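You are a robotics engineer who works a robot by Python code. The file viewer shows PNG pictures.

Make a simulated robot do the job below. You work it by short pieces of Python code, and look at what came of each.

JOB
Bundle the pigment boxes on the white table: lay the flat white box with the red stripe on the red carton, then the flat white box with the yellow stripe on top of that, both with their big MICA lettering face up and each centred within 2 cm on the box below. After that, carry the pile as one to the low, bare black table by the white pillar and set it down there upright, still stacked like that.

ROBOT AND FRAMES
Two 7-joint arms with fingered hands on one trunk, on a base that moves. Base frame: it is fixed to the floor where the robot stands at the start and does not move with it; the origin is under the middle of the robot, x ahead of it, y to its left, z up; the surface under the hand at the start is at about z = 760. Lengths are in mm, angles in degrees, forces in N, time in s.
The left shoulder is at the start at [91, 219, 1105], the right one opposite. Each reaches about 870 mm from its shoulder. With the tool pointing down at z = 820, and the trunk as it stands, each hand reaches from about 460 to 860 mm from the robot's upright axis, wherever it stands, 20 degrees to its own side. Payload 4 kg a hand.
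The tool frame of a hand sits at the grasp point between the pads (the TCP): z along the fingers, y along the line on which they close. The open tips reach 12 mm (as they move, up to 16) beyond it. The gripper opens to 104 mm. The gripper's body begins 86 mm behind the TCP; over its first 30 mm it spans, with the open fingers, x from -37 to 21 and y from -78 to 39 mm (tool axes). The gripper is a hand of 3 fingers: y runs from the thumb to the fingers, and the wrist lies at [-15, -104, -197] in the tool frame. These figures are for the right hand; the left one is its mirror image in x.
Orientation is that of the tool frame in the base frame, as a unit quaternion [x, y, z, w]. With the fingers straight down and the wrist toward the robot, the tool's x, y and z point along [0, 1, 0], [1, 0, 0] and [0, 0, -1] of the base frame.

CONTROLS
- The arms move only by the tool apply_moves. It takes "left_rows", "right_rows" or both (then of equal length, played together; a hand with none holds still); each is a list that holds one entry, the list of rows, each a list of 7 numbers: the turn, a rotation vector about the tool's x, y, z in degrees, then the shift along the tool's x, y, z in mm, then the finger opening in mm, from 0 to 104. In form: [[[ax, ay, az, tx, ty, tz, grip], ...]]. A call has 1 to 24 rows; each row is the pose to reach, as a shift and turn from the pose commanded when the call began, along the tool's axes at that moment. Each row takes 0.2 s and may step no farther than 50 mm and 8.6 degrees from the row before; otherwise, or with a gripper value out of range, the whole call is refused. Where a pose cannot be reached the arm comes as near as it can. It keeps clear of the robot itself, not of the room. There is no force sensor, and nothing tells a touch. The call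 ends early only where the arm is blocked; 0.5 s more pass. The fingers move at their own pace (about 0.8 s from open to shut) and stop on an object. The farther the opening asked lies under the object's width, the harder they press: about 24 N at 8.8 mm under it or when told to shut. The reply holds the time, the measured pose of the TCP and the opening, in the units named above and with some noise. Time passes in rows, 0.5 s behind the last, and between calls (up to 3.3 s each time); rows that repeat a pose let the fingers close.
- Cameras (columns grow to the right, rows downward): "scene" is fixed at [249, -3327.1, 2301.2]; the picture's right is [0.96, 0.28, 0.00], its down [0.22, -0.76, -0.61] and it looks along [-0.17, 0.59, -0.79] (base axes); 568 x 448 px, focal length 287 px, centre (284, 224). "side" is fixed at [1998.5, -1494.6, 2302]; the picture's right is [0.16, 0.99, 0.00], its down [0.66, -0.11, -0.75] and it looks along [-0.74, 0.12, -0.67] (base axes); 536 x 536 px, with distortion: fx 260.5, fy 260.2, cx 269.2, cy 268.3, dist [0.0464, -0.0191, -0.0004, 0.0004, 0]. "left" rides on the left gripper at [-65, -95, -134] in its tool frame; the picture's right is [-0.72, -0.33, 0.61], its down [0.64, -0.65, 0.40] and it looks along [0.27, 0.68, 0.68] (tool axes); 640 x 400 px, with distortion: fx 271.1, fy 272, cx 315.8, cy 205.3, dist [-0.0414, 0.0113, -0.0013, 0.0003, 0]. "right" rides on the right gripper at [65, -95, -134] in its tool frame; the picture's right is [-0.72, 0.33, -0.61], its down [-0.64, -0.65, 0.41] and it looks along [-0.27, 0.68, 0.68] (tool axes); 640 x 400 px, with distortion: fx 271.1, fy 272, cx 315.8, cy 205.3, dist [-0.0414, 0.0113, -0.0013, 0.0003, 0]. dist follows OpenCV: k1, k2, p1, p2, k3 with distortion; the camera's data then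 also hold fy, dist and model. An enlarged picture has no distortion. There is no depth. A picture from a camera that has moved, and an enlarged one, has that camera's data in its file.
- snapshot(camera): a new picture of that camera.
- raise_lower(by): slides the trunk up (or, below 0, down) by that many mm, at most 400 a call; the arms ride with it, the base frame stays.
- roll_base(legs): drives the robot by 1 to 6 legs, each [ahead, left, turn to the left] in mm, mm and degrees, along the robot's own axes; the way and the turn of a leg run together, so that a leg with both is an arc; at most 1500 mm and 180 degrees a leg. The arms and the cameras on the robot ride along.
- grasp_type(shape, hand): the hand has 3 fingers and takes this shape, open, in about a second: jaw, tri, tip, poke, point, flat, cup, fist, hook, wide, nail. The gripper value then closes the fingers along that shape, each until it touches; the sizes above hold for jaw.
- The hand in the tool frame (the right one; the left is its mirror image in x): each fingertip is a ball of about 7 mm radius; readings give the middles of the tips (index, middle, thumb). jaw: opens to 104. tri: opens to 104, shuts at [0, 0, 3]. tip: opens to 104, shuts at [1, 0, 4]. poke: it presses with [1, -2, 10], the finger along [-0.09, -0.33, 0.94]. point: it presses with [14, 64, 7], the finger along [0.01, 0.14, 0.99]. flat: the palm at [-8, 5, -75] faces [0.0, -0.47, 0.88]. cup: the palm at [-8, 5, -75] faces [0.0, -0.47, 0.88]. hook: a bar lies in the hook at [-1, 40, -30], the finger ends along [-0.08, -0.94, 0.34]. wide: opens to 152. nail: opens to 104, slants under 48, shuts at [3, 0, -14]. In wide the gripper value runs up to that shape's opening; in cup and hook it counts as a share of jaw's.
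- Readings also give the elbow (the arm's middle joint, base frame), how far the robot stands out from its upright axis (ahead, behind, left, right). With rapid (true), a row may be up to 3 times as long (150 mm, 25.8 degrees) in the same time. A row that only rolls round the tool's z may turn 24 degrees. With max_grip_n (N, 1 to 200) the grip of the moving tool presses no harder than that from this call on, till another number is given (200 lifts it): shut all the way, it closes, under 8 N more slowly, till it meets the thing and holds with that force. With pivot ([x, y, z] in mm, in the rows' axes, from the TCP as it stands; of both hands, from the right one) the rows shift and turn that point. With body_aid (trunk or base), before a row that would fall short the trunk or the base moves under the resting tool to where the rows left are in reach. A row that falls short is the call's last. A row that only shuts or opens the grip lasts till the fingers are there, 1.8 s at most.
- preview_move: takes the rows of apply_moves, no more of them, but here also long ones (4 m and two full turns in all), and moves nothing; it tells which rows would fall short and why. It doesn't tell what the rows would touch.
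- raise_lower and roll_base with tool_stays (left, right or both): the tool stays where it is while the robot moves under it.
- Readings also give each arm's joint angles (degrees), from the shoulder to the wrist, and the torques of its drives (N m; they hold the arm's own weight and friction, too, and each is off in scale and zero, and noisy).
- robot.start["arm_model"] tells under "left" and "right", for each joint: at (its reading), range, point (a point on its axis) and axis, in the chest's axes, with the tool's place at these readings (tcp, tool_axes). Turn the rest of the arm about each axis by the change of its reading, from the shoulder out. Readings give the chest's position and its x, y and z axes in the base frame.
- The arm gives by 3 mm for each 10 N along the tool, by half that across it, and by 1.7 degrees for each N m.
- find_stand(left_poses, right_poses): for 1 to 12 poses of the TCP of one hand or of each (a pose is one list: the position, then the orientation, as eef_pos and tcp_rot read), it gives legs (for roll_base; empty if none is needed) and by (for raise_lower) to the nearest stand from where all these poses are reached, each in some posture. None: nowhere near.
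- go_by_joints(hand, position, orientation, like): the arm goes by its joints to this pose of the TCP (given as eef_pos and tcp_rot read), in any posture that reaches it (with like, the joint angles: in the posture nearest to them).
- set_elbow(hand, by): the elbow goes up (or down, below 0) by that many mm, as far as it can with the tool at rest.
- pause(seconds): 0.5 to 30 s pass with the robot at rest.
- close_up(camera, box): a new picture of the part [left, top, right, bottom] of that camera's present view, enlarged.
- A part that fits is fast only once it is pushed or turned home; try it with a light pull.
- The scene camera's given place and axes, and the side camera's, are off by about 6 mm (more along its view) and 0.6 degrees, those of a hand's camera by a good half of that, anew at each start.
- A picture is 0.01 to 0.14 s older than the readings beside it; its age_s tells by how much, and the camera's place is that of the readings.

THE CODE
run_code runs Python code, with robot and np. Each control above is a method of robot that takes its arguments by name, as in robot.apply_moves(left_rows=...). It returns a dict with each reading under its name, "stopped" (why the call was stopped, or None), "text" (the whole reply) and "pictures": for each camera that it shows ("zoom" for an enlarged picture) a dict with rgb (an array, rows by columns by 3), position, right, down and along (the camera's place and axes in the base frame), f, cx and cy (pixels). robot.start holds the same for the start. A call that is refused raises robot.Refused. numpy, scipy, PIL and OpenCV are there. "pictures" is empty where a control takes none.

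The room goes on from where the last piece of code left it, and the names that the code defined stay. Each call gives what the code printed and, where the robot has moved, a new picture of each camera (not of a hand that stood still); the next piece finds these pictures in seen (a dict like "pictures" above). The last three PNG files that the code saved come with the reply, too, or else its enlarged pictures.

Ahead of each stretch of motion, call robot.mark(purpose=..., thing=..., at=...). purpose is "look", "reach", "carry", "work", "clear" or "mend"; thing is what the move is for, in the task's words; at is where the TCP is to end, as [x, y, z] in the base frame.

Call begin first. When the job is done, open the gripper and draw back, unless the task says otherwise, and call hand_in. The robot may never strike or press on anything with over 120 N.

Request:
begin()

```text
The code runs in /workdir/runs/start0.
time_s: 0.0
left_eef_pos: [610.7, -27.0, 1147.9]
left_tcp_rot: [0.707, 0.707, 0.0, -0.001]
left_opening: 103.8
left_shape: jaw
left_fingertips: [[-6.1, 57.7, 2.7], [11.5, 59.3, 4.3], [0.5, -59.3, 2.0]]
left_joint angles: [90.2, 19.4, -28.6, 79.3, 41.1, -115.4, 50.6]
left_joint torques: [17.87, 4.91, 6.02, 2.11, -0.49, 0.26, -0.02]
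left_elbow: [413.5, 211.2, 1131.8]
right_eef_pos: [370.4, -434.9, 1012.1]
right_tcp_rot: [0.706, 0.708, -0.001, -0.001]
right_opening: 103.3
right_shape: jaw
right_fingertips: [[5.8, 58.5, 2.7], [-10.5, 59.1, 3.7], [0.2, -59.5, 2.1]]
right_joint angles: [-34.7, 78.0, 61.6, 129.3, 88.5, -82.1, 21.8]
right_joint torques: [2.21, 9.3, 6.45, -1.5, -0.08, 0.48, 0.0]
right_elbow: [-6.2, -538.3, 1062.5]
trunk travel left (down, up): [-500.0, 440.0]
robot x, y, heading: [-2.9, -0.3, -0.2]
stands out: [687.0, 306.0, 310.0, 603.0]
chest position: [2.6, -2.8, 1084.1]
chest axes: [[1.0, 0.0, -0.002], [0.0, 1.0, 0.002], [0.002, -0.002, 1.0]]
at 0 s; pictures: scene, right, left, side
```

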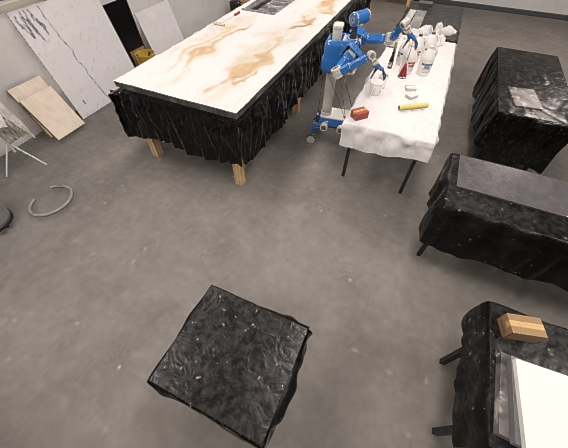

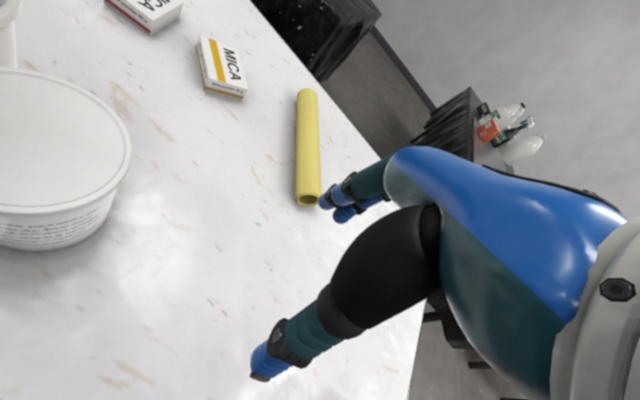

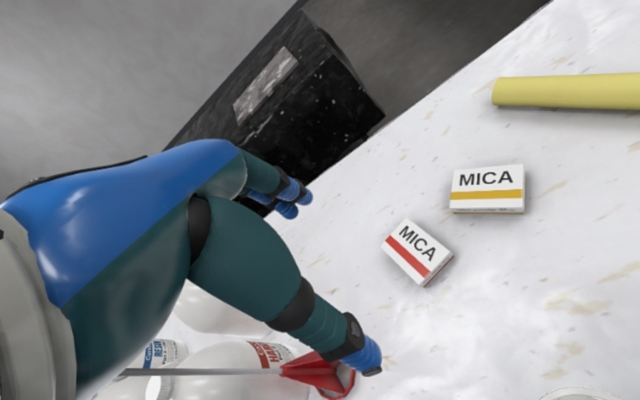

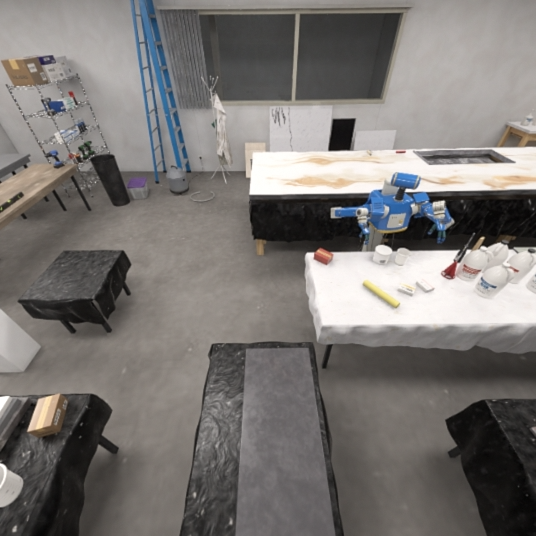

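```python
import numpy as np, cv2
from PIL import Image
S=robot.start
print(S.keys())
for k,v in S['pictures'].items():
    print(k,{a:(b if a!='rgb' else b.shape) for a,b in v.items()})
print(S['arm_model'])
z1=robot.close_up(camera='scene',box=[335,50,455,145])
z2=robot.close_up(camera='side',box=[295,220,455,330])
for z in (z1,z2):
    print({a:(b if a!='rgb' else b.shape) for a,b in z['pictures']['zoom'].items()})
```

```text
dict_keys(['stopped', 'text', 'time_s', 'left_eef_pos', 'left_tcp_rot', 'left_opening', 'left_shape', 'left_fingertips', 'left_joint angles', 'left_joint torques', 'left_elbow', 'right_eef_pos', 'right_tcp_rot', 'right_opening', 'right_shape', 'right_fingertips', 'right_joint angles', 'right_joint torques', 'right_elbow', 'trunk travel left (down, up)', 'robot x, y, heading', 'stands out', 'chest position', 'chest axes', 'pictures', 'arm_model'])
scene {'position': array([  249. , -3327.1,  2301.2]), 'right': array([0.9608, 0.2771, 0.    ]), 'down': array([ 0.2194, -0.7606, -0.611 ]), 'along': array([-0.1693,  0.5871, -0.7916]), 'f': 286.7, 'cx': 284.0, 'cy': 224.0, 'age_s': 0.048, 'rgb': (448, 568, 3)}
right {'position': array([ 276.7, -370.4, 1144.1]), 'right': array([ 0.3267, -0.7206,  0.6116]), 'down': array([-0.6525, -0.6401, -0.4056]), 'along': array([ 0.6838, -0.2666, -0.6793]), 'f': 271.1, 'cx': 315.8, 'cy': 205.3, 'fy': 272.0, 'dist': array([-0.0414,  0.0113, -0.0013,  0.0003,  0.    ]), 'model': 'radial', 'age_s': 0.036, 'rgb': (400, 640, 3)}
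left {'position': array([ 515.8,  -92.7, 1281.5]), 'right': array([-0.3267, -0.718 , -0.6147]), 'down': array([-0.6549,  0.6409, -0.4006]), 'along': array([ 0.6815,  0.2717, -0.6795]), 'f': 271.1, 'cx': 315.8, 'cy': 205.3, 'fy': 272.0, 'dist': array([-0.0414,  0.0113, -0.0013,  0.0003,  0.    ]), 'model': 'radial', 'age_s': 0.044, 'rgb': (400, 640, 3)}
side {'position': array([ 1998.5, -1494.6,  2302. ]), 'right': array([0.163 , 0.9866, 0.    ]), 'down': array([ 0.6576, -0.1086, -0.7455]), 'along': array([-0.7355,  0.1215, -0.6666]), 'f': 260.5, 'cx': 269.2, 'cy': 268.3, 'fy': 260.2, 'dist': array([ 0.0464, -0.0191, -0.0004,  0.0004,  0.    ]), 'model': 'radial', 'age_s': 0.024, 'rgb': (536, 536, 3)}
{'left': {'at': [90.21, 19.41, -28.63, 79.33, 41.09, -115.37, 50.62], 'range': [[-66.0, 170.0], [-23.0, 147.0], [-147.0, 147.0], [2.0, 144.0], [-164.0, 164.0], [-115.0, 115.0], [-172.0, 172.0]], 'point': [[67.8, 157.2, 0.7], [88.5, 221.1, 20.4], [184.4, 224.6, 22.0], [408.6, 211.2, 46.8], [458.4, 144.9, 114.0], [501.6, -6.6, 264.1], [534.8, -6.7, 220.2]], 'axis': [[0.0006, -0.9559, -0.2936], [-0.0056, -0.2936, 0.9559], [-0.9992, -0.036, -0.0169], [0.0372, -0.6978, -0.7153], [-0.1988, 0.6963, -0.6896], [-0.6156, -0.6363, -0.4649], [-0.6038, 0.0017, 0.7972]], 'slides': [False, False, False, False, False, False, False], 'tcp': [606.6, -22.1, 67.1], 'tool_axes': [[-0.0008, 1.0, -0.0027], [1.0, 0.0008, 0.0024], [0.0024, -0.0027, -1.0]]}, 'right': {'at': [-34.66, 77.96, 61.56, 129.33, 88.47, -82.11, 21.76], 'range': [[-66.0, 170.0], [-23.0, 147.0], [-147.0, 147.0], [2.0, 144.0], [-164.0, 164.0], [-115.0, 115.0], [-172.0, 172.0]], 'point': [[67.8, -152.8, 1.3], [56.0, -221.7, 4.9], [29.4, -313.1, -7.0], [-7.9, -535.6, -20.7], [84.9, -525.6, 31.0], [262.4, -445.2, 127.9], [295.6, -445.3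, 84.0]], 'axis': [[-0.0006, -0.9547, 0.2975], [-0.8236, 0.1692, 0.5413], [-0.2774, -0.9527, -0.1244], [-0.4887, 0.0284, 0.872], [0.8157, 0.3695, 0.4451], [0.2964, -0.9277, 0.227], [0.6041, -0.002, -0.7969]], 'slides': [False, False, False, False, False, False, False], 'tcp': [367.4, -430.7, -69.1], 'tool_axes': [[-0.0011, 1.0, -0.0033], [1.0, 0.0011, 0.0029], [0.0029, -0.0033, -1.0]]}}
{'position': array([  249. , -3327.1,  2301.2]), 'right': array([0.9608, 0.2771, 0.    ]), 'down': array([ 0.2194, -0.7606, -0.611 ]), 'along': array([-0.1693,  0.5871, -0.7916]), 'f': 1352.1, 'cx': -239.5, 'cy': 820.5, 'age_s': 0.048, 'rgb': (448, 568, 3)}
{'position': array([ 1998.5, -1494.6,  2302. ]), 'right': array([0.163 , 0.9866, 0.    ]), 'down': array([ 0.6576, -0.1086, -0.7455]), 'along': array([-0.7355,  0.1215, -0.6666]), 'f': 891.4, 'cx': -88.1, 'cy': 245.1, 'age_s': 0.024, 'rgb': (536, 536, 3)}
at 0 s; pictures: 002_zoom.png, 003_zoom.png
```

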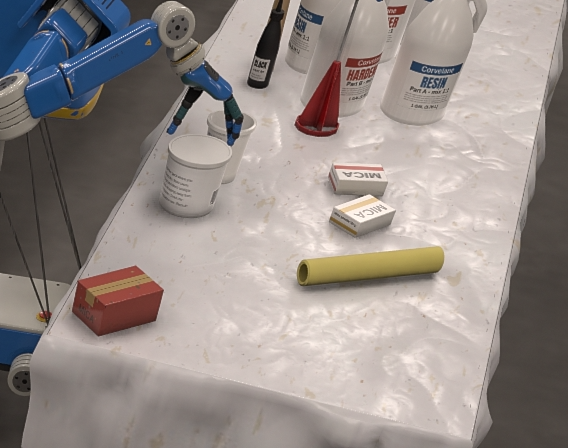

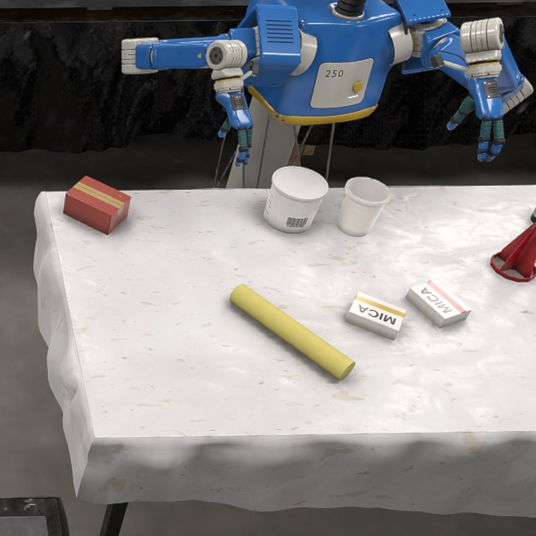

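```python
import os
P={}
def zoom(cam,box,name,scale=1):
    z=robot.close_up(camera=cam,box=box)['pictures']['zoom']
    P[name]=z
    im=Image.fromarray(z['rgb'])
    if scale!=1: im=im.resize((int(im.width*scale),int(im.height*scale)),Image.LANCZOS)
    im.save(name+'.png')
    return z
zoom('scene',[340,98,380,130],'sc_c',2)
zoom('side',[303,238,343,278],'si_c',2)
zoom('left',[370,140,550,300],'l_b',2)
```

```text
at 0 s; pictures: sc_c.png, si_c.png, l_b.png
```

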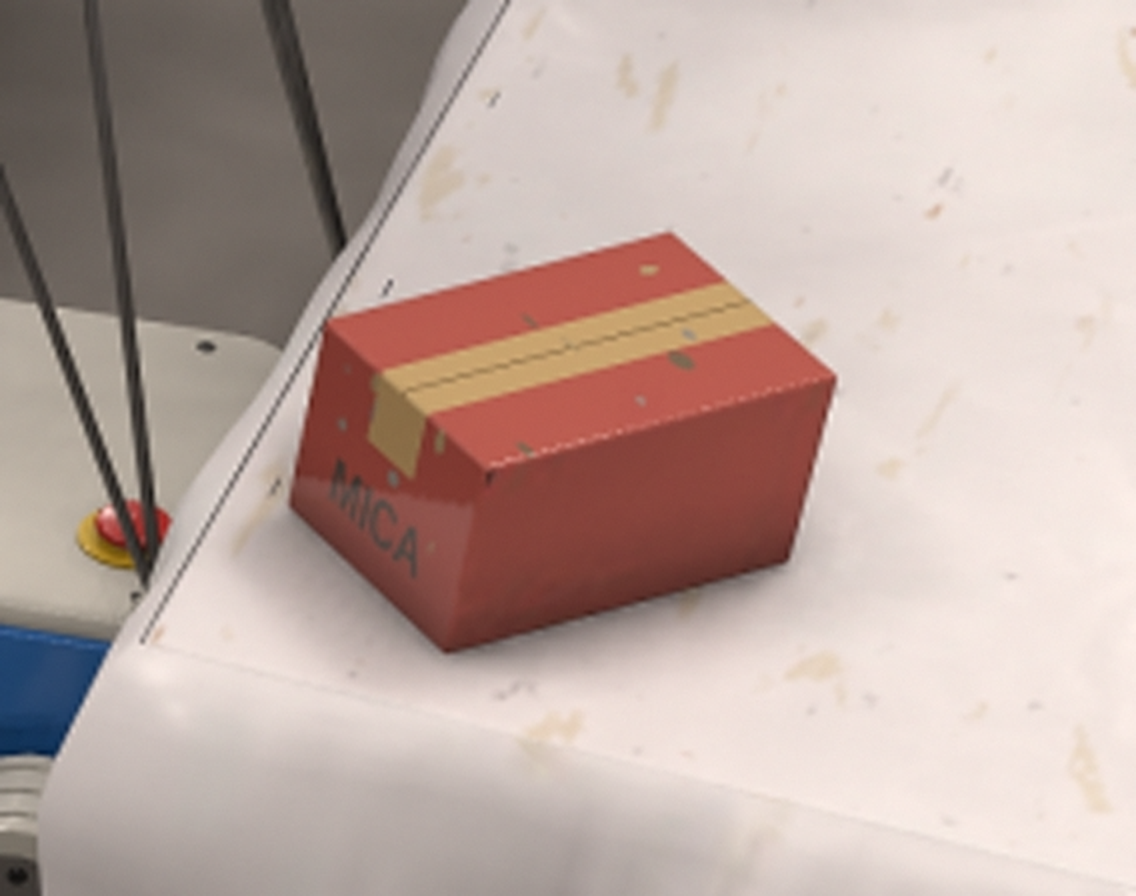

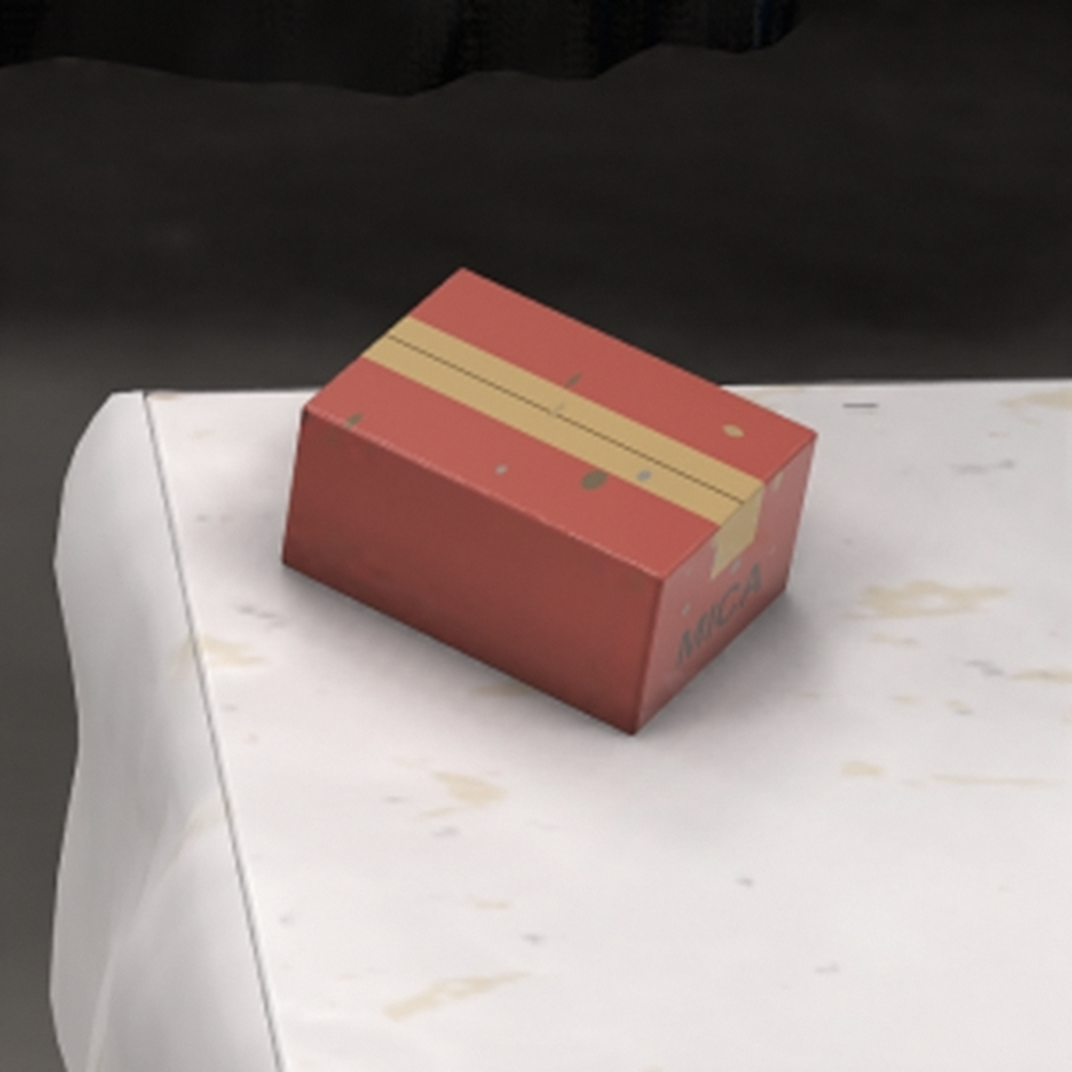

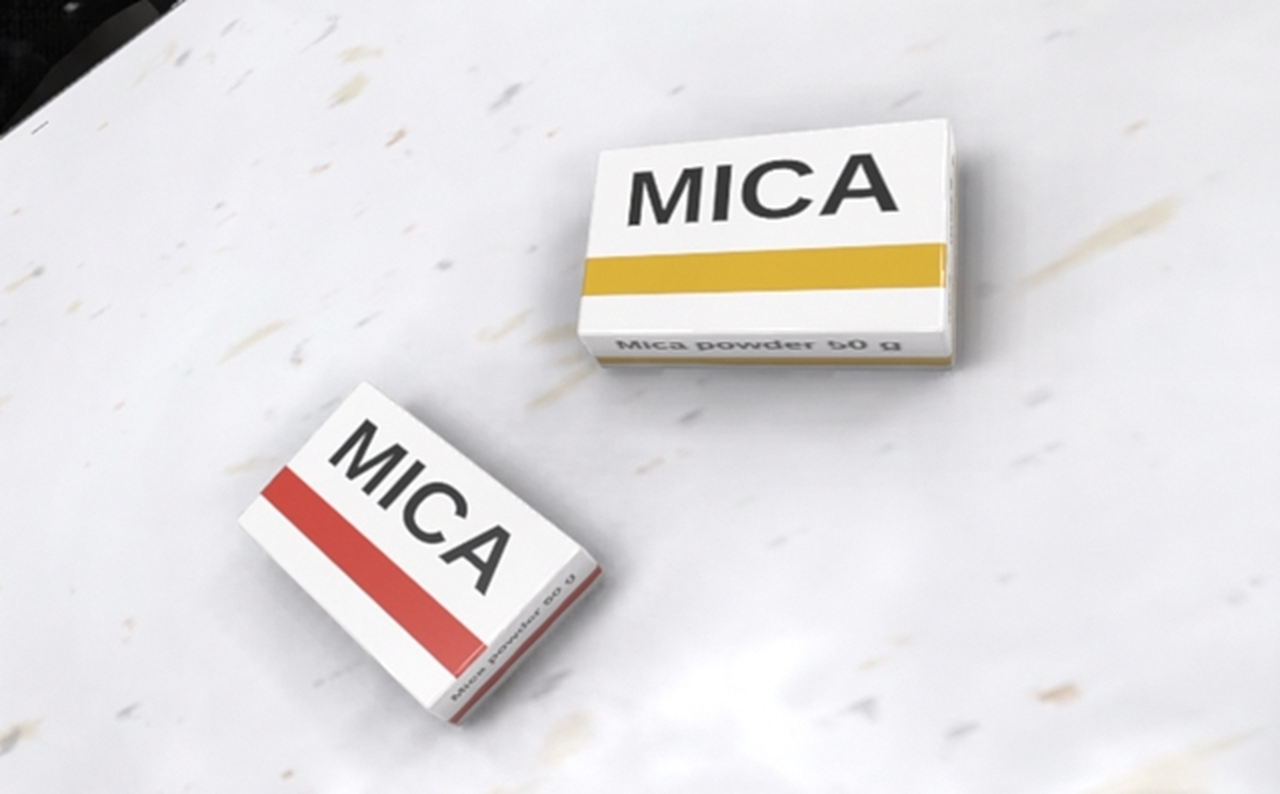

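```python
zoom('right',[95,0,265,110],'r_b',2)
zoom('side',[392,270,442,305],'si_b',2)
zoom('scene',[398,78,426,104],'sc_b',2)
for n in P: print(n,P[n]['rgb'].shape,P[n]['f'],P[n]['cx'],P[n]['cy'])
```

```text
sc_c (448, 568, 3) 4014.0 -780.0 1764.0
si_c (536, 536, 3) 3496.1 -451.4 406.2
l_b (397, 640, 3) 655.9 -37.5 160.8
r_b (397, 640, 3) 929.0 799.1 723.7
si_b (536, 536, 3) 2884.6 -1345.4 56.9
sc_b (448, 568, 3) 4587.5 -1764.0 2352.0
at 0 s; pictures: r_b.png, si_b.png, sc_b.png
```

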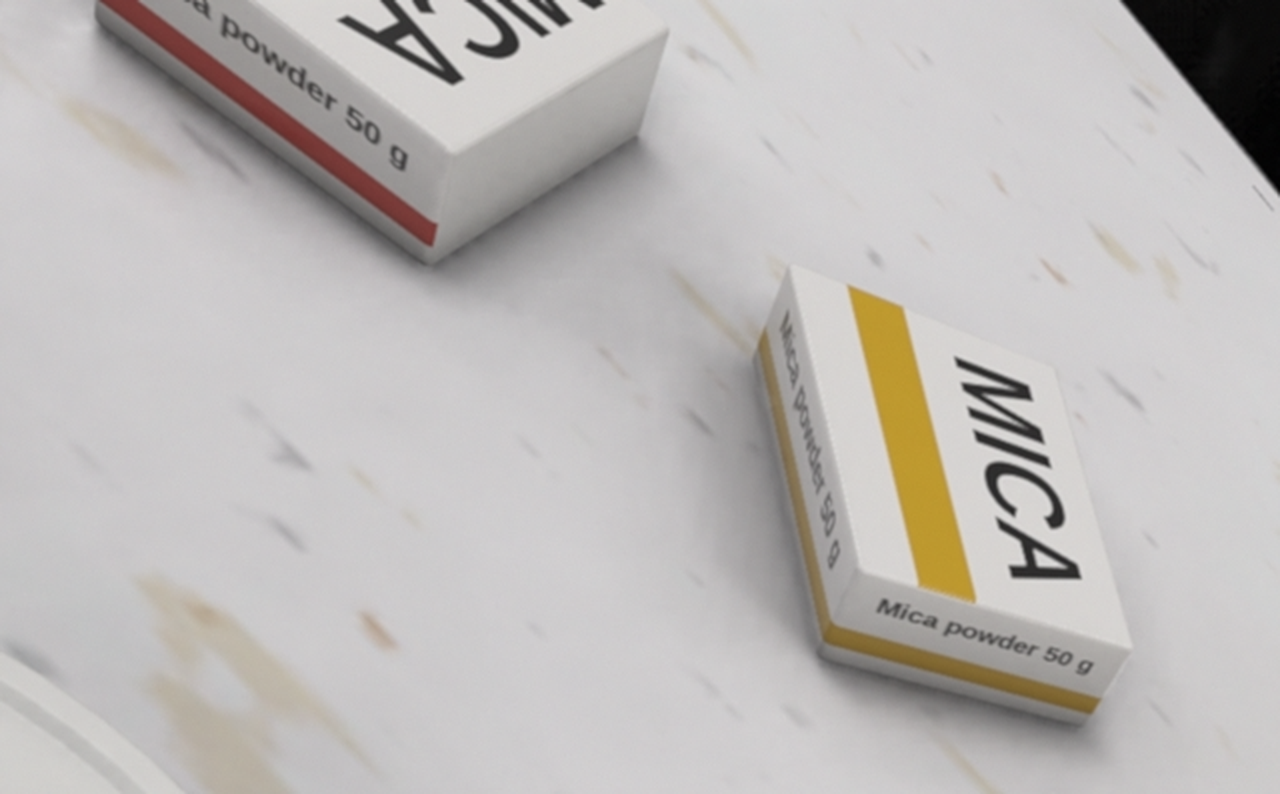

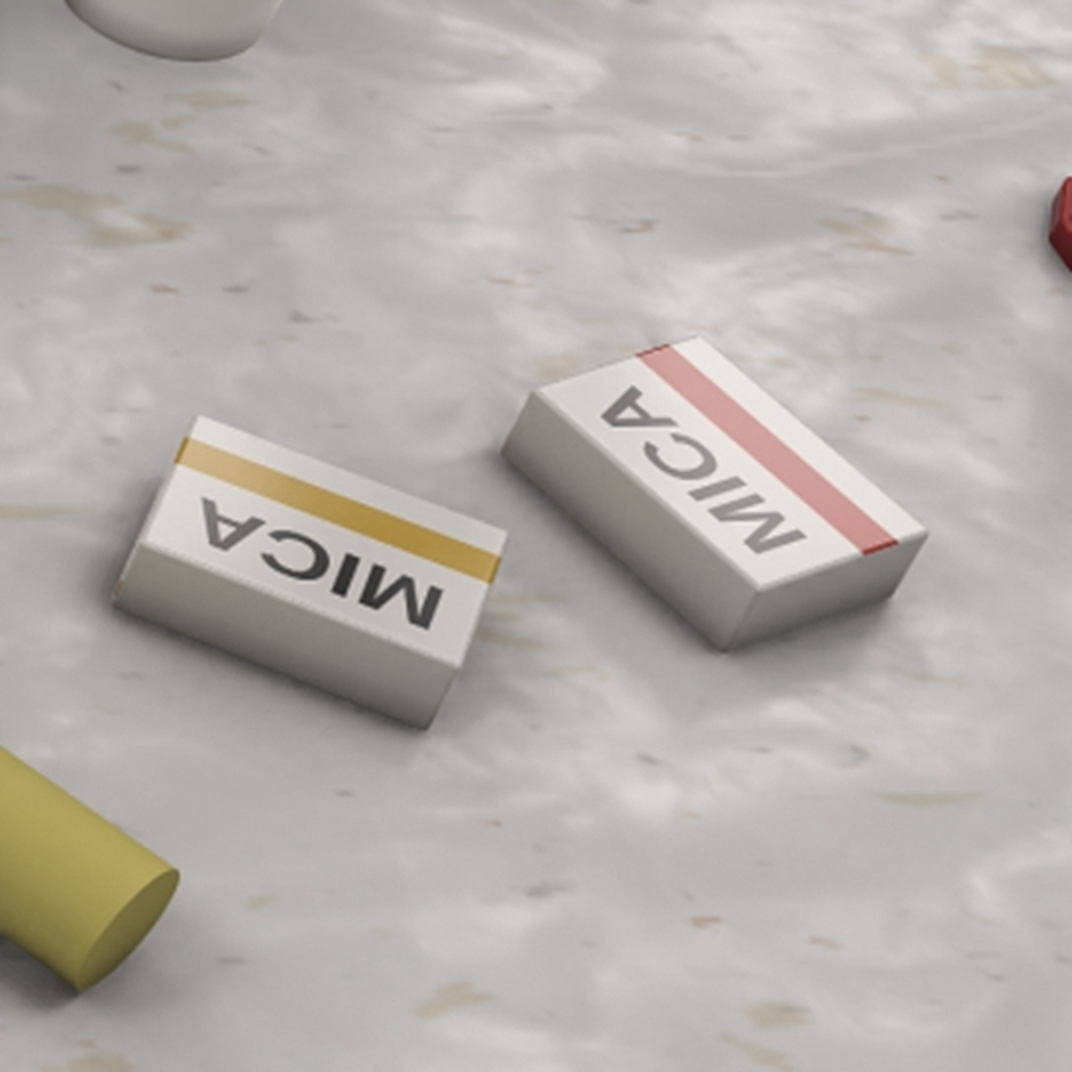

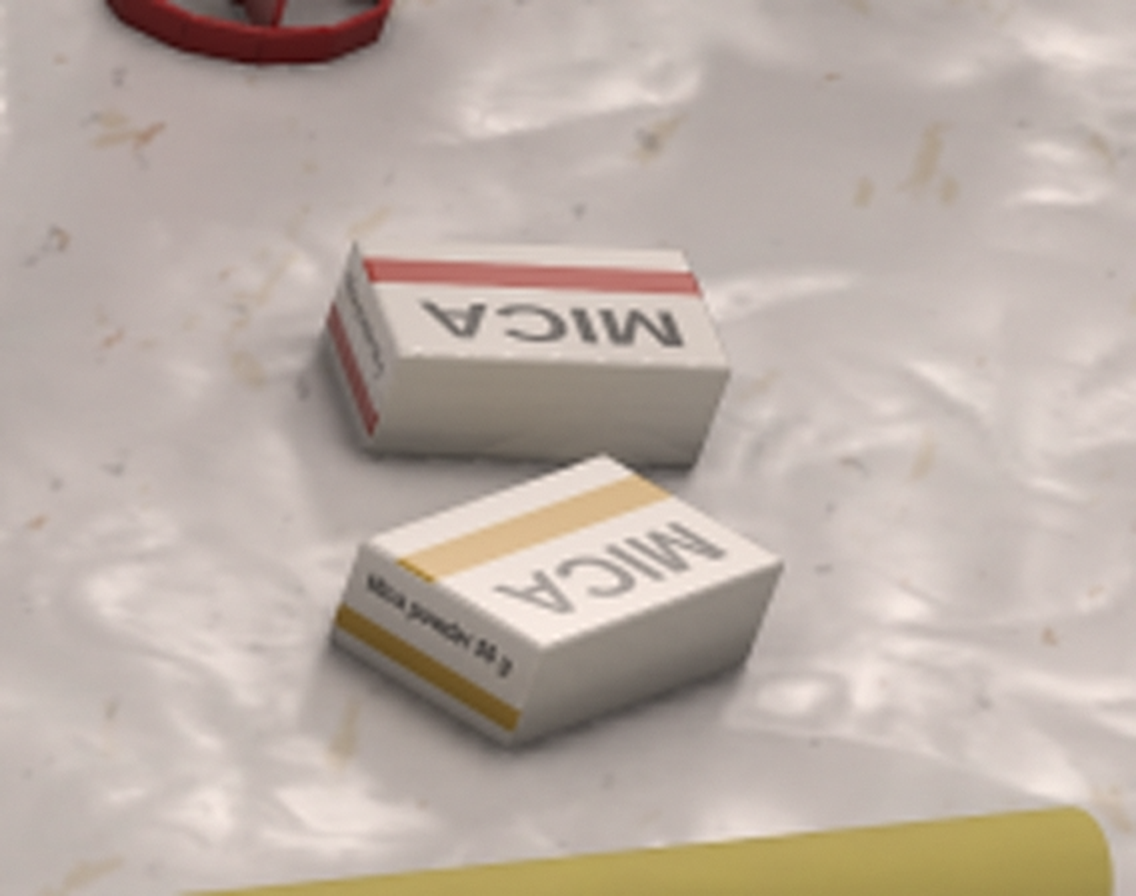

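```python
from scipy.spatial.transform import Rotation as Rot
from scipy.optimize import least_squares
np.set_printoptions(precision=1,suppress=True,linewidth=150)
def camR(c): return np.array([c['right'],c['down'],c['along']],float)
def proj(c,X,corr=None):
    R=camR(c); p=np.array(c['position'],float)
    if corr is not None:
        R=Rot.from_rotvec(np.radians(corr[:3])).as_matrix()@R; p=p+corr[3:]
    q=(np.atleast_2d(X)-p)@R.T
    x,y=q[:,0]/q[:,2],q[:,1]/q[:,2]
    if 'dist' in c and c['dist'] is not None:
        k1,k2,p1,p2,k3=c['dist']; r2=x*x+y*y; s=1+k1*r2+k2*r2**2+k3*r2**3
        x,y=x*s+2*p1*x*y+p2*(r2+2*x*x), y*s+p1*(r2+2*y*y)+2*p2*x*y
    return np.c_[c['f']*x+c['cx'],c.get('fy',c['f'])*y+c['cy']]
def ray(c,uv,corr=None):
    R=camR(c); p=np.array(c['position'],float)
    if corr is not None:
        R=Rot.from_rotvec(np.radians(corr[:3])).as_matrix()@R; p=p+corr[3:]
    K=np.array([[c['f'],0,c['cx']],[0,c.get('fy',c['f']),c['cy']],[0,0,1.]])
    d=np.array(c['dist'],float) if 'dist' in c else np.zeros(5)
    n=cv2.undistortPoints(np.array([[uv]],float),K,d)[0,0]
    v=R.T@np.array([n[0],n[1],1]); return p,v/np.linalg.norm(v)
def onz(c,uv,z,corr=None):
    p,v=ray(c,uv,corr); return p+v*(z-p[2])/v[2]
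def tri(rs):
    A=np.zeros((3,3));b=np.zeros(3)
    for p,v in rs:
        M=np.eye(3)-np.outer(v,v);A+=M;b+=M@p
    X=np.linalg.solve(A,b); return X,[np.linalg.norm(np.cross(X-p,v)) for p,v in rs]
obs={'Y':{'l_b':dict(TL=(600,151),TR=(947,118),BR=(943,331),BL=(578,333),BLb=(600,366),BRb=(953,368)),
 'r_b':dict(TL=(1054,366),TR=(1130,648),BR=(859,567),BL=(790,264),BRb=(820,655),TRb=(1087,723),BLb=(753,358)),
 'si_b':dict(TL=(461,667),TR=(141,543),BR=(198,415),BL=(509,532),TLb=(427,729),TRb=(113,603)),
 'sc_b':dict(TL=(784,560),TR=(541,648),BR=(362,543),BL=(604,453),TRb=(511,747),BRb=(331,637),TLb=(745,660))},
'R':{'l_b':dict(TL=(364,380),TR=(582,548),BR=(430,709),BL=(238,519),TRb=(602,570),BRb=(455,724)),
 'r_b':dict(TR=(449,152),TL=(668,29),TRb=(429,264),TLb=(638,136),BRb=(97,20)),
 'si_b':dict(TL=(759,589),TR=(535,390),BR=(701,335),BL=(928,532),TLb=(724,651),TRb=(501,453),BLb=(890,597)),
 'sc_b':dict(TL=(730,368),TR=(399,355),BR=(355,241),BL=(683,250),TRb=(368,451),TLb=(692,468),BRb=(322,335))},
'C':{'sc_c':dict(TL=(328,320),TR=(670,231),BR=(836,376),BL=(488,469),TLb=(290,503),BLb=(447,653),BRb=(789,561)),
 'si_c':dict(TL=(462,266),TR=(817,434),BR=(663,579),BL=(305,406),BLb=(283,563),BRb=(634,736),TRb=(785,592))}}
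def px(uv,s=2): return (np.array(uv,float)+.5)/s-.5
for o in obs:
    for k in ['TL','TR','BR','BL','TLb','TRb','BRb','BLb']:
        rs=[ray(P[n],px(d[k])) for n,d in obs[o].items() if k in d]
        if len(rs)>1: X,e=tri(rs); print(o,k,X,np.array(e))
def corner(b,k,z0):
    x,y,th,L,W,H=b; th=np.radians(th)
    u=np.array([np.cos(th),np.sin(th),0]); v=np.array([-np.sin(th),np.cos(th),0])
    return np.array([x,y,z0+(0 if k.endswith('b') else H)])+u*L/2*(1 if k[1]=='R' else -1)+v*W/2*(1 if k[0]=='T' else -1)
cn={'l':0,'r':1,'si':2,'sc':3}
def res(p):
    B={'Y':p[0:6],'R':p[6:12],'C':p[12:18]}; z0=p[18]; C=p[19:].reshape(4,6); r=[]
    for o in obs:
        for n,d in obs[o].items():
            for k,uv in d.items():
                r+=list((proj(P[n],corner(B[o],k,z0),C[cn[n.split('_')[0]]])[0]-px(uv))/1.0)
    for i in range(4):
        s=(0.22,2.2) if i<2 else (0.4,4.5)
        r+=list(C[i,:3]/s[0])+list(C[i,3:]/s[1])
    r.append((z0-760)/5)
    return np.array(r)
p0=np.r_[830,-370,-120,100,65,30, 790,-220,-160,100,65,30, 370,-870,50,130,90,80,760,np.zeros(24)]
f=least_squares(res,p0); p=f.x
print(f.cost,p[:18].reshape(3,6),p[18]); print(np.round(p[19:].reshape(4,6),2).tolist())
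print(np.sqrt(np.diag(np.linalg.inv(f.jac.T@f.jac)))[:19])
BOX={'Y':p[0:6].copy(),'R':p[6:12].copy(),'C':p[12:18].copy()}; Z0=p[18]; CORR=dict(zip(['left','right','side','scene'],p[19:].reshape(4,6)))
```

```text
Y TL [ 809.5 -186.1  795. ] [12.9  9.9 14.7 26.8]
Y TR [ 735.4 -263.7  794.2] [14.1  8.8 13.5 26.5]
Y BR [ 679.8 -210.4  793.7] [13.4  9.8 14.9 27.4]
Y BL [ 753.6 -132.9  795.1] [13.2 10.3 15.2 27.2]
Y TLb [ 792.3 -150.7  731.8] [8.5 8.5]
Y TRb [ 730.7 -263.7  760. ] [14.1 16.1 21.1]
Y BRb [ 680.6 -215.5  757. ] [14.8 10.3 23.8]
Y BLb [ 773.6 -133.1  753.8] [0.8 0.8]
R TL [793.7 -62.  794.8] [12.9 10.9 16.2 28. ]
R TR [689.1 -82.7 794.1] [12.8 10.8 16.3 28.2]
R BR [670.1   0.7 788.5] [18.7 16.2 24.3]
R BL [775.9  20.6 791.1] [18.1 14.6 24.8]
R TLb [788.8 -61.4 758.5] [15.7 19.3 23.1]
R TRb [690.1 -82.9 761.7] [13.6 10.9 15.6 28.4]
R BRb [674.2 -10.8 757.1] [16.3 11.7 26.3]
C TL [ 160.5 -711.6  812.2] [8. 8.]
C TR [ 266.2 -619.5  809.6] [7.4 7.4]
C BR [ 330.6 -695.8  809.4] [7. 7.]
C BL [ 224.6 -787.1  811. ] [7.2 7.2]
C BRb [ 330.5 -695.3  740. ] [7.1 7.1]
C BLb [ 224.6 -786.7  741.8] [6.9 6.9]
33.0133905195593 [[ 758.7 -198.5 -133.6  108.2   78.1   32.6]
 [ 747.7  -33.3 -168.9  107.5   78.2   32.7]
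 [ 277.6 -719.6   39.8  138.3   98.3   68.4]] 761.6244553418148
[[0.01, -0.09, -0.12, 0.39, 0.09, -0.65], [-0.37, 0.14, 0.02, -0.5, 0.33, 0.79], [0.22, 0.12, -0.37, -0.52, -0.93, -1.63], [-0.24, -0.52, -0.22, 0.97, -0.82, -0.26]]
[1.9 2.  0.2 0.3 0.3 0.3 2.  2.2 0.2 0.3 0.3 0.3 1.9 2.1 0.2 0.4 0.5 0.4 2. ]
at 0 s; pictures: none, as the robot has not moved
```

```python
zoom('scene',[130,270,330,448],'sc_t',2)
zoom('side',[0,225,160,385],'si_t',2)
zoom('scene',[215,0,465,200],'sc_r',2)
```

```text
at 0 s; pictures: sc_t.png, si_t.png, sc_r.png
```

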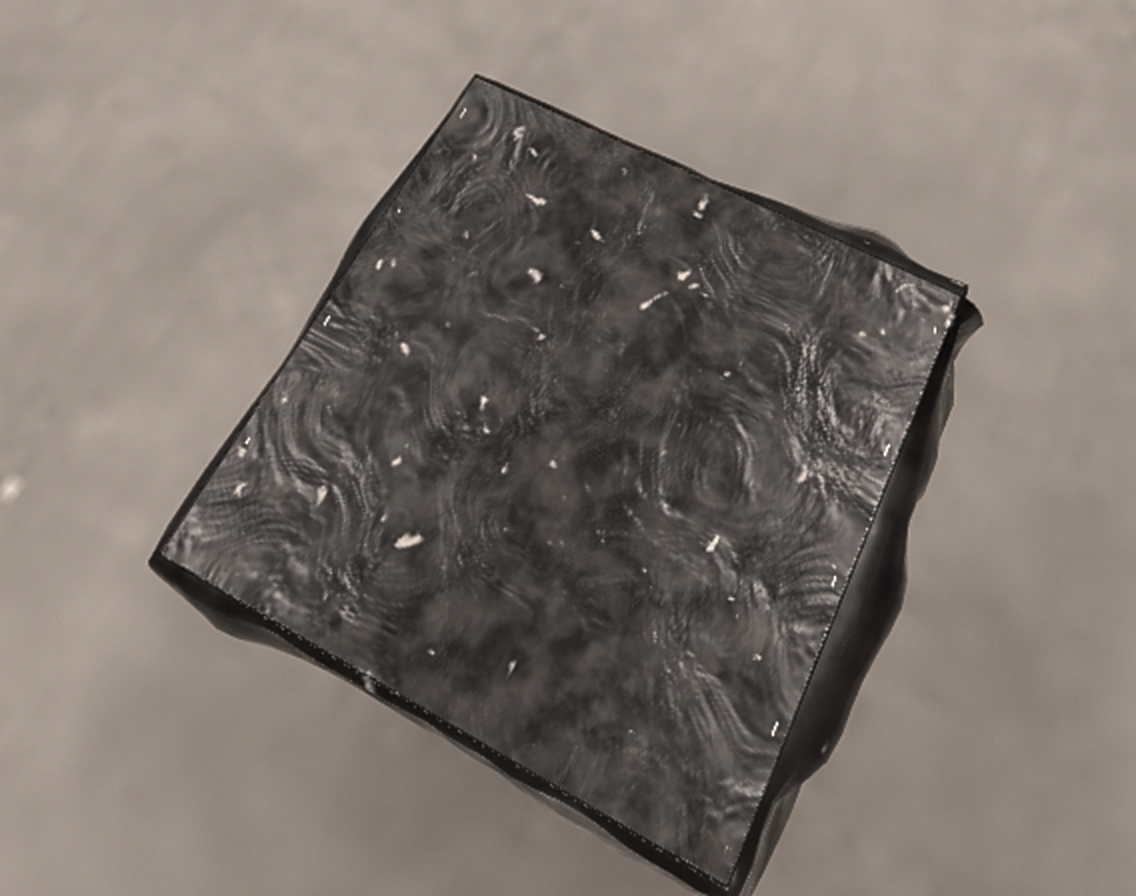

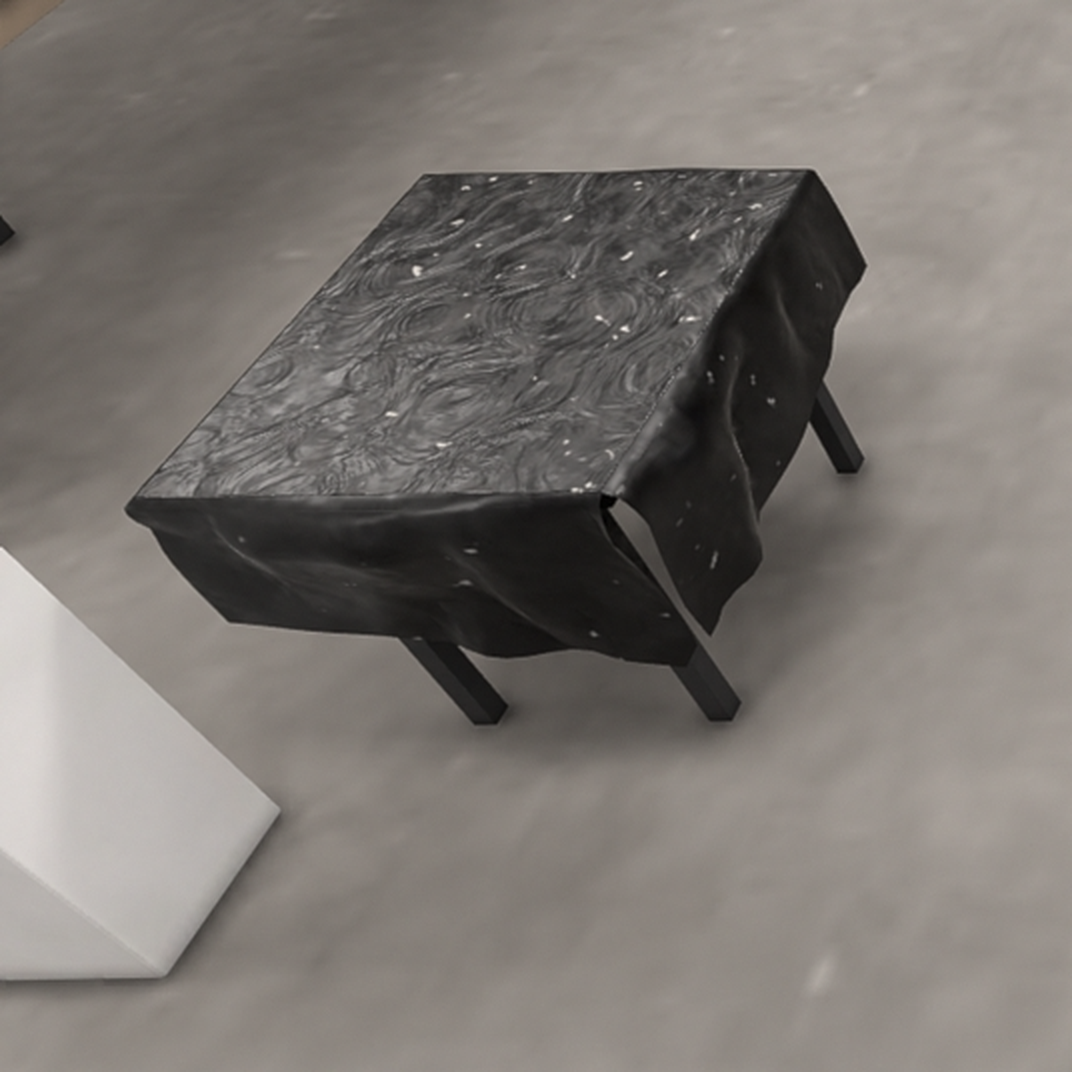

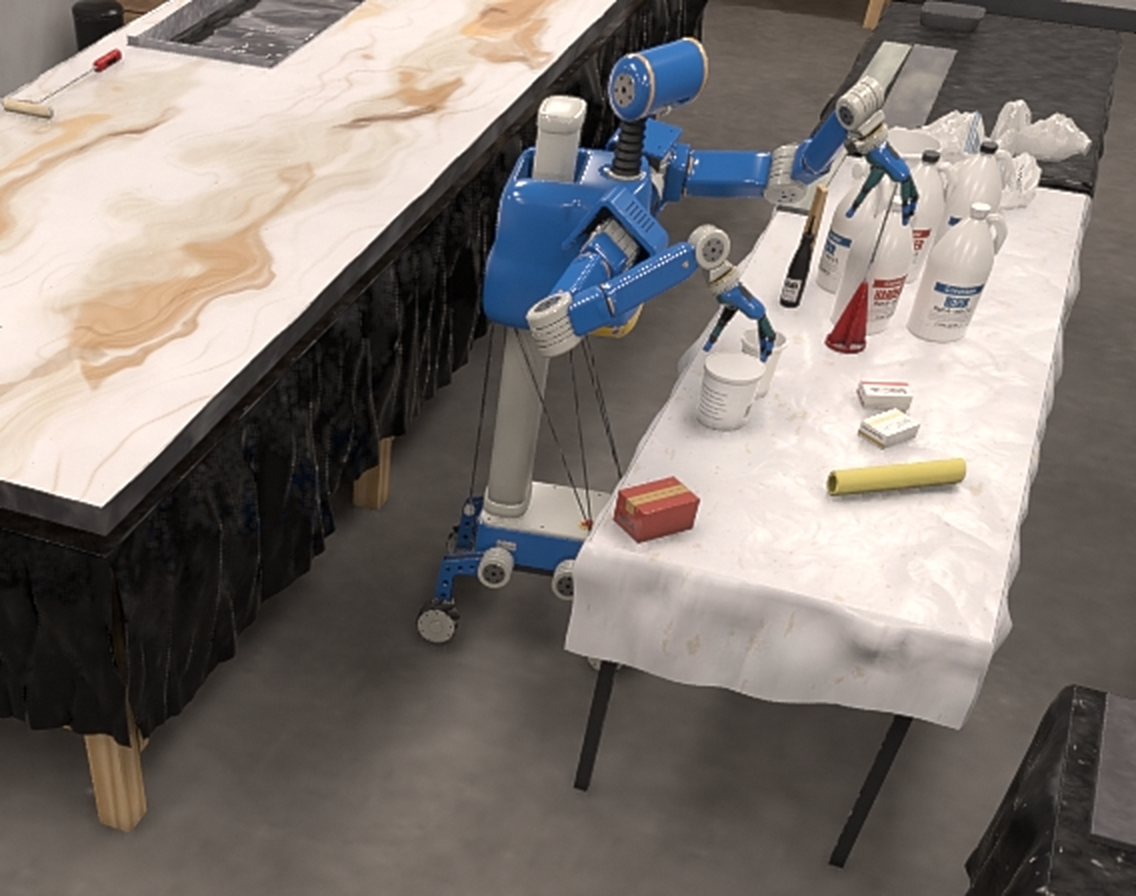

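```python
zoom('side',[235,135,536,400],'si_r',2)
zoom('scene',[295,95,365,150],'sc_base',2)
zoom('side',[425,205,536,316],'si_bot',2)
cs,ci=CORR['scene'],CORR['side']
for a,b in [((478,80),(808,172)),((960,293),(612,491)),((727,885),(140,497)),((162,552),(425,176)),((407,541),(568,218)),((712,543),(392,414)),((645,304),(600,318)),((535,274),(627,256))]:
    X,e=tri([ray(P['sc_t'],px(a),cs),ray(P['si_t'],px(b),ci)]);print(X,np.array(e))
print('pillar',[onz(P['si_t'],px(u),0,ci) for u in [(281,810),(165,977)]])
print('white',[onz(P['sc_r'],px(u),Z0,cs) for u in [(585,545),(992,648),(778,212),(1090,195)]])
print('white legs',[onz(P['sc_r'],px(u),0,cs) for u in [(581,790),(836,866)]])
print('big leg',[onz(P['sc_r'],px(u),0,cs) for u in [(128,832),(100,822),(146,812),(378,510)]])
print('wheel',onz(P['sc_r'],px((435,625)),50,cs))
```

```text
[ -407.9 -2661.2   598.7] [0.5 0.5]
[  244.  -2754.5   592.1] [0.2 0.2]
[  155.  -3348.9   597. ] [0.3 0.3]
[ -498.6 -3247.6   602.7] [2.9 2.9]
[ -344.7 -3093.6   537.1] [90.9 90.9]
[   52.  -3084.3   600.9] [2.8 2.8]
[ -102.5 -2870.3   601.1] [2.2 2.2]
[ -237.7 -2873.4   603.5] [2.4 2.4]
pillar [array([  221.8, -3471.6,     0. ]), array([  476.5, -3509.5,     0. ])]
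white [array([ 147.5, -836.3,  761.6]), array([ 961. , -968.4,  761.6]), array([ 442.7, 1034.1,  761.6]), array([1338.6, 1426.7,  761.6])]
white legs [array([ 250.6, -728.9,    0. ]), array([ 901.4, -829.4,    0. ])]
big leg [array([ -831.4, -1198.2,     0. ]), array([ -912.8, -1183.9,     0. ]), array([ -812.8, -1117.4,     0. ]), array([-578.5,  409.8,    0. ])]
wheel [-257.6 -209.1   50. ]
at 0 s; pictures: si_r.png, sc_base.png, si_bot.png
```

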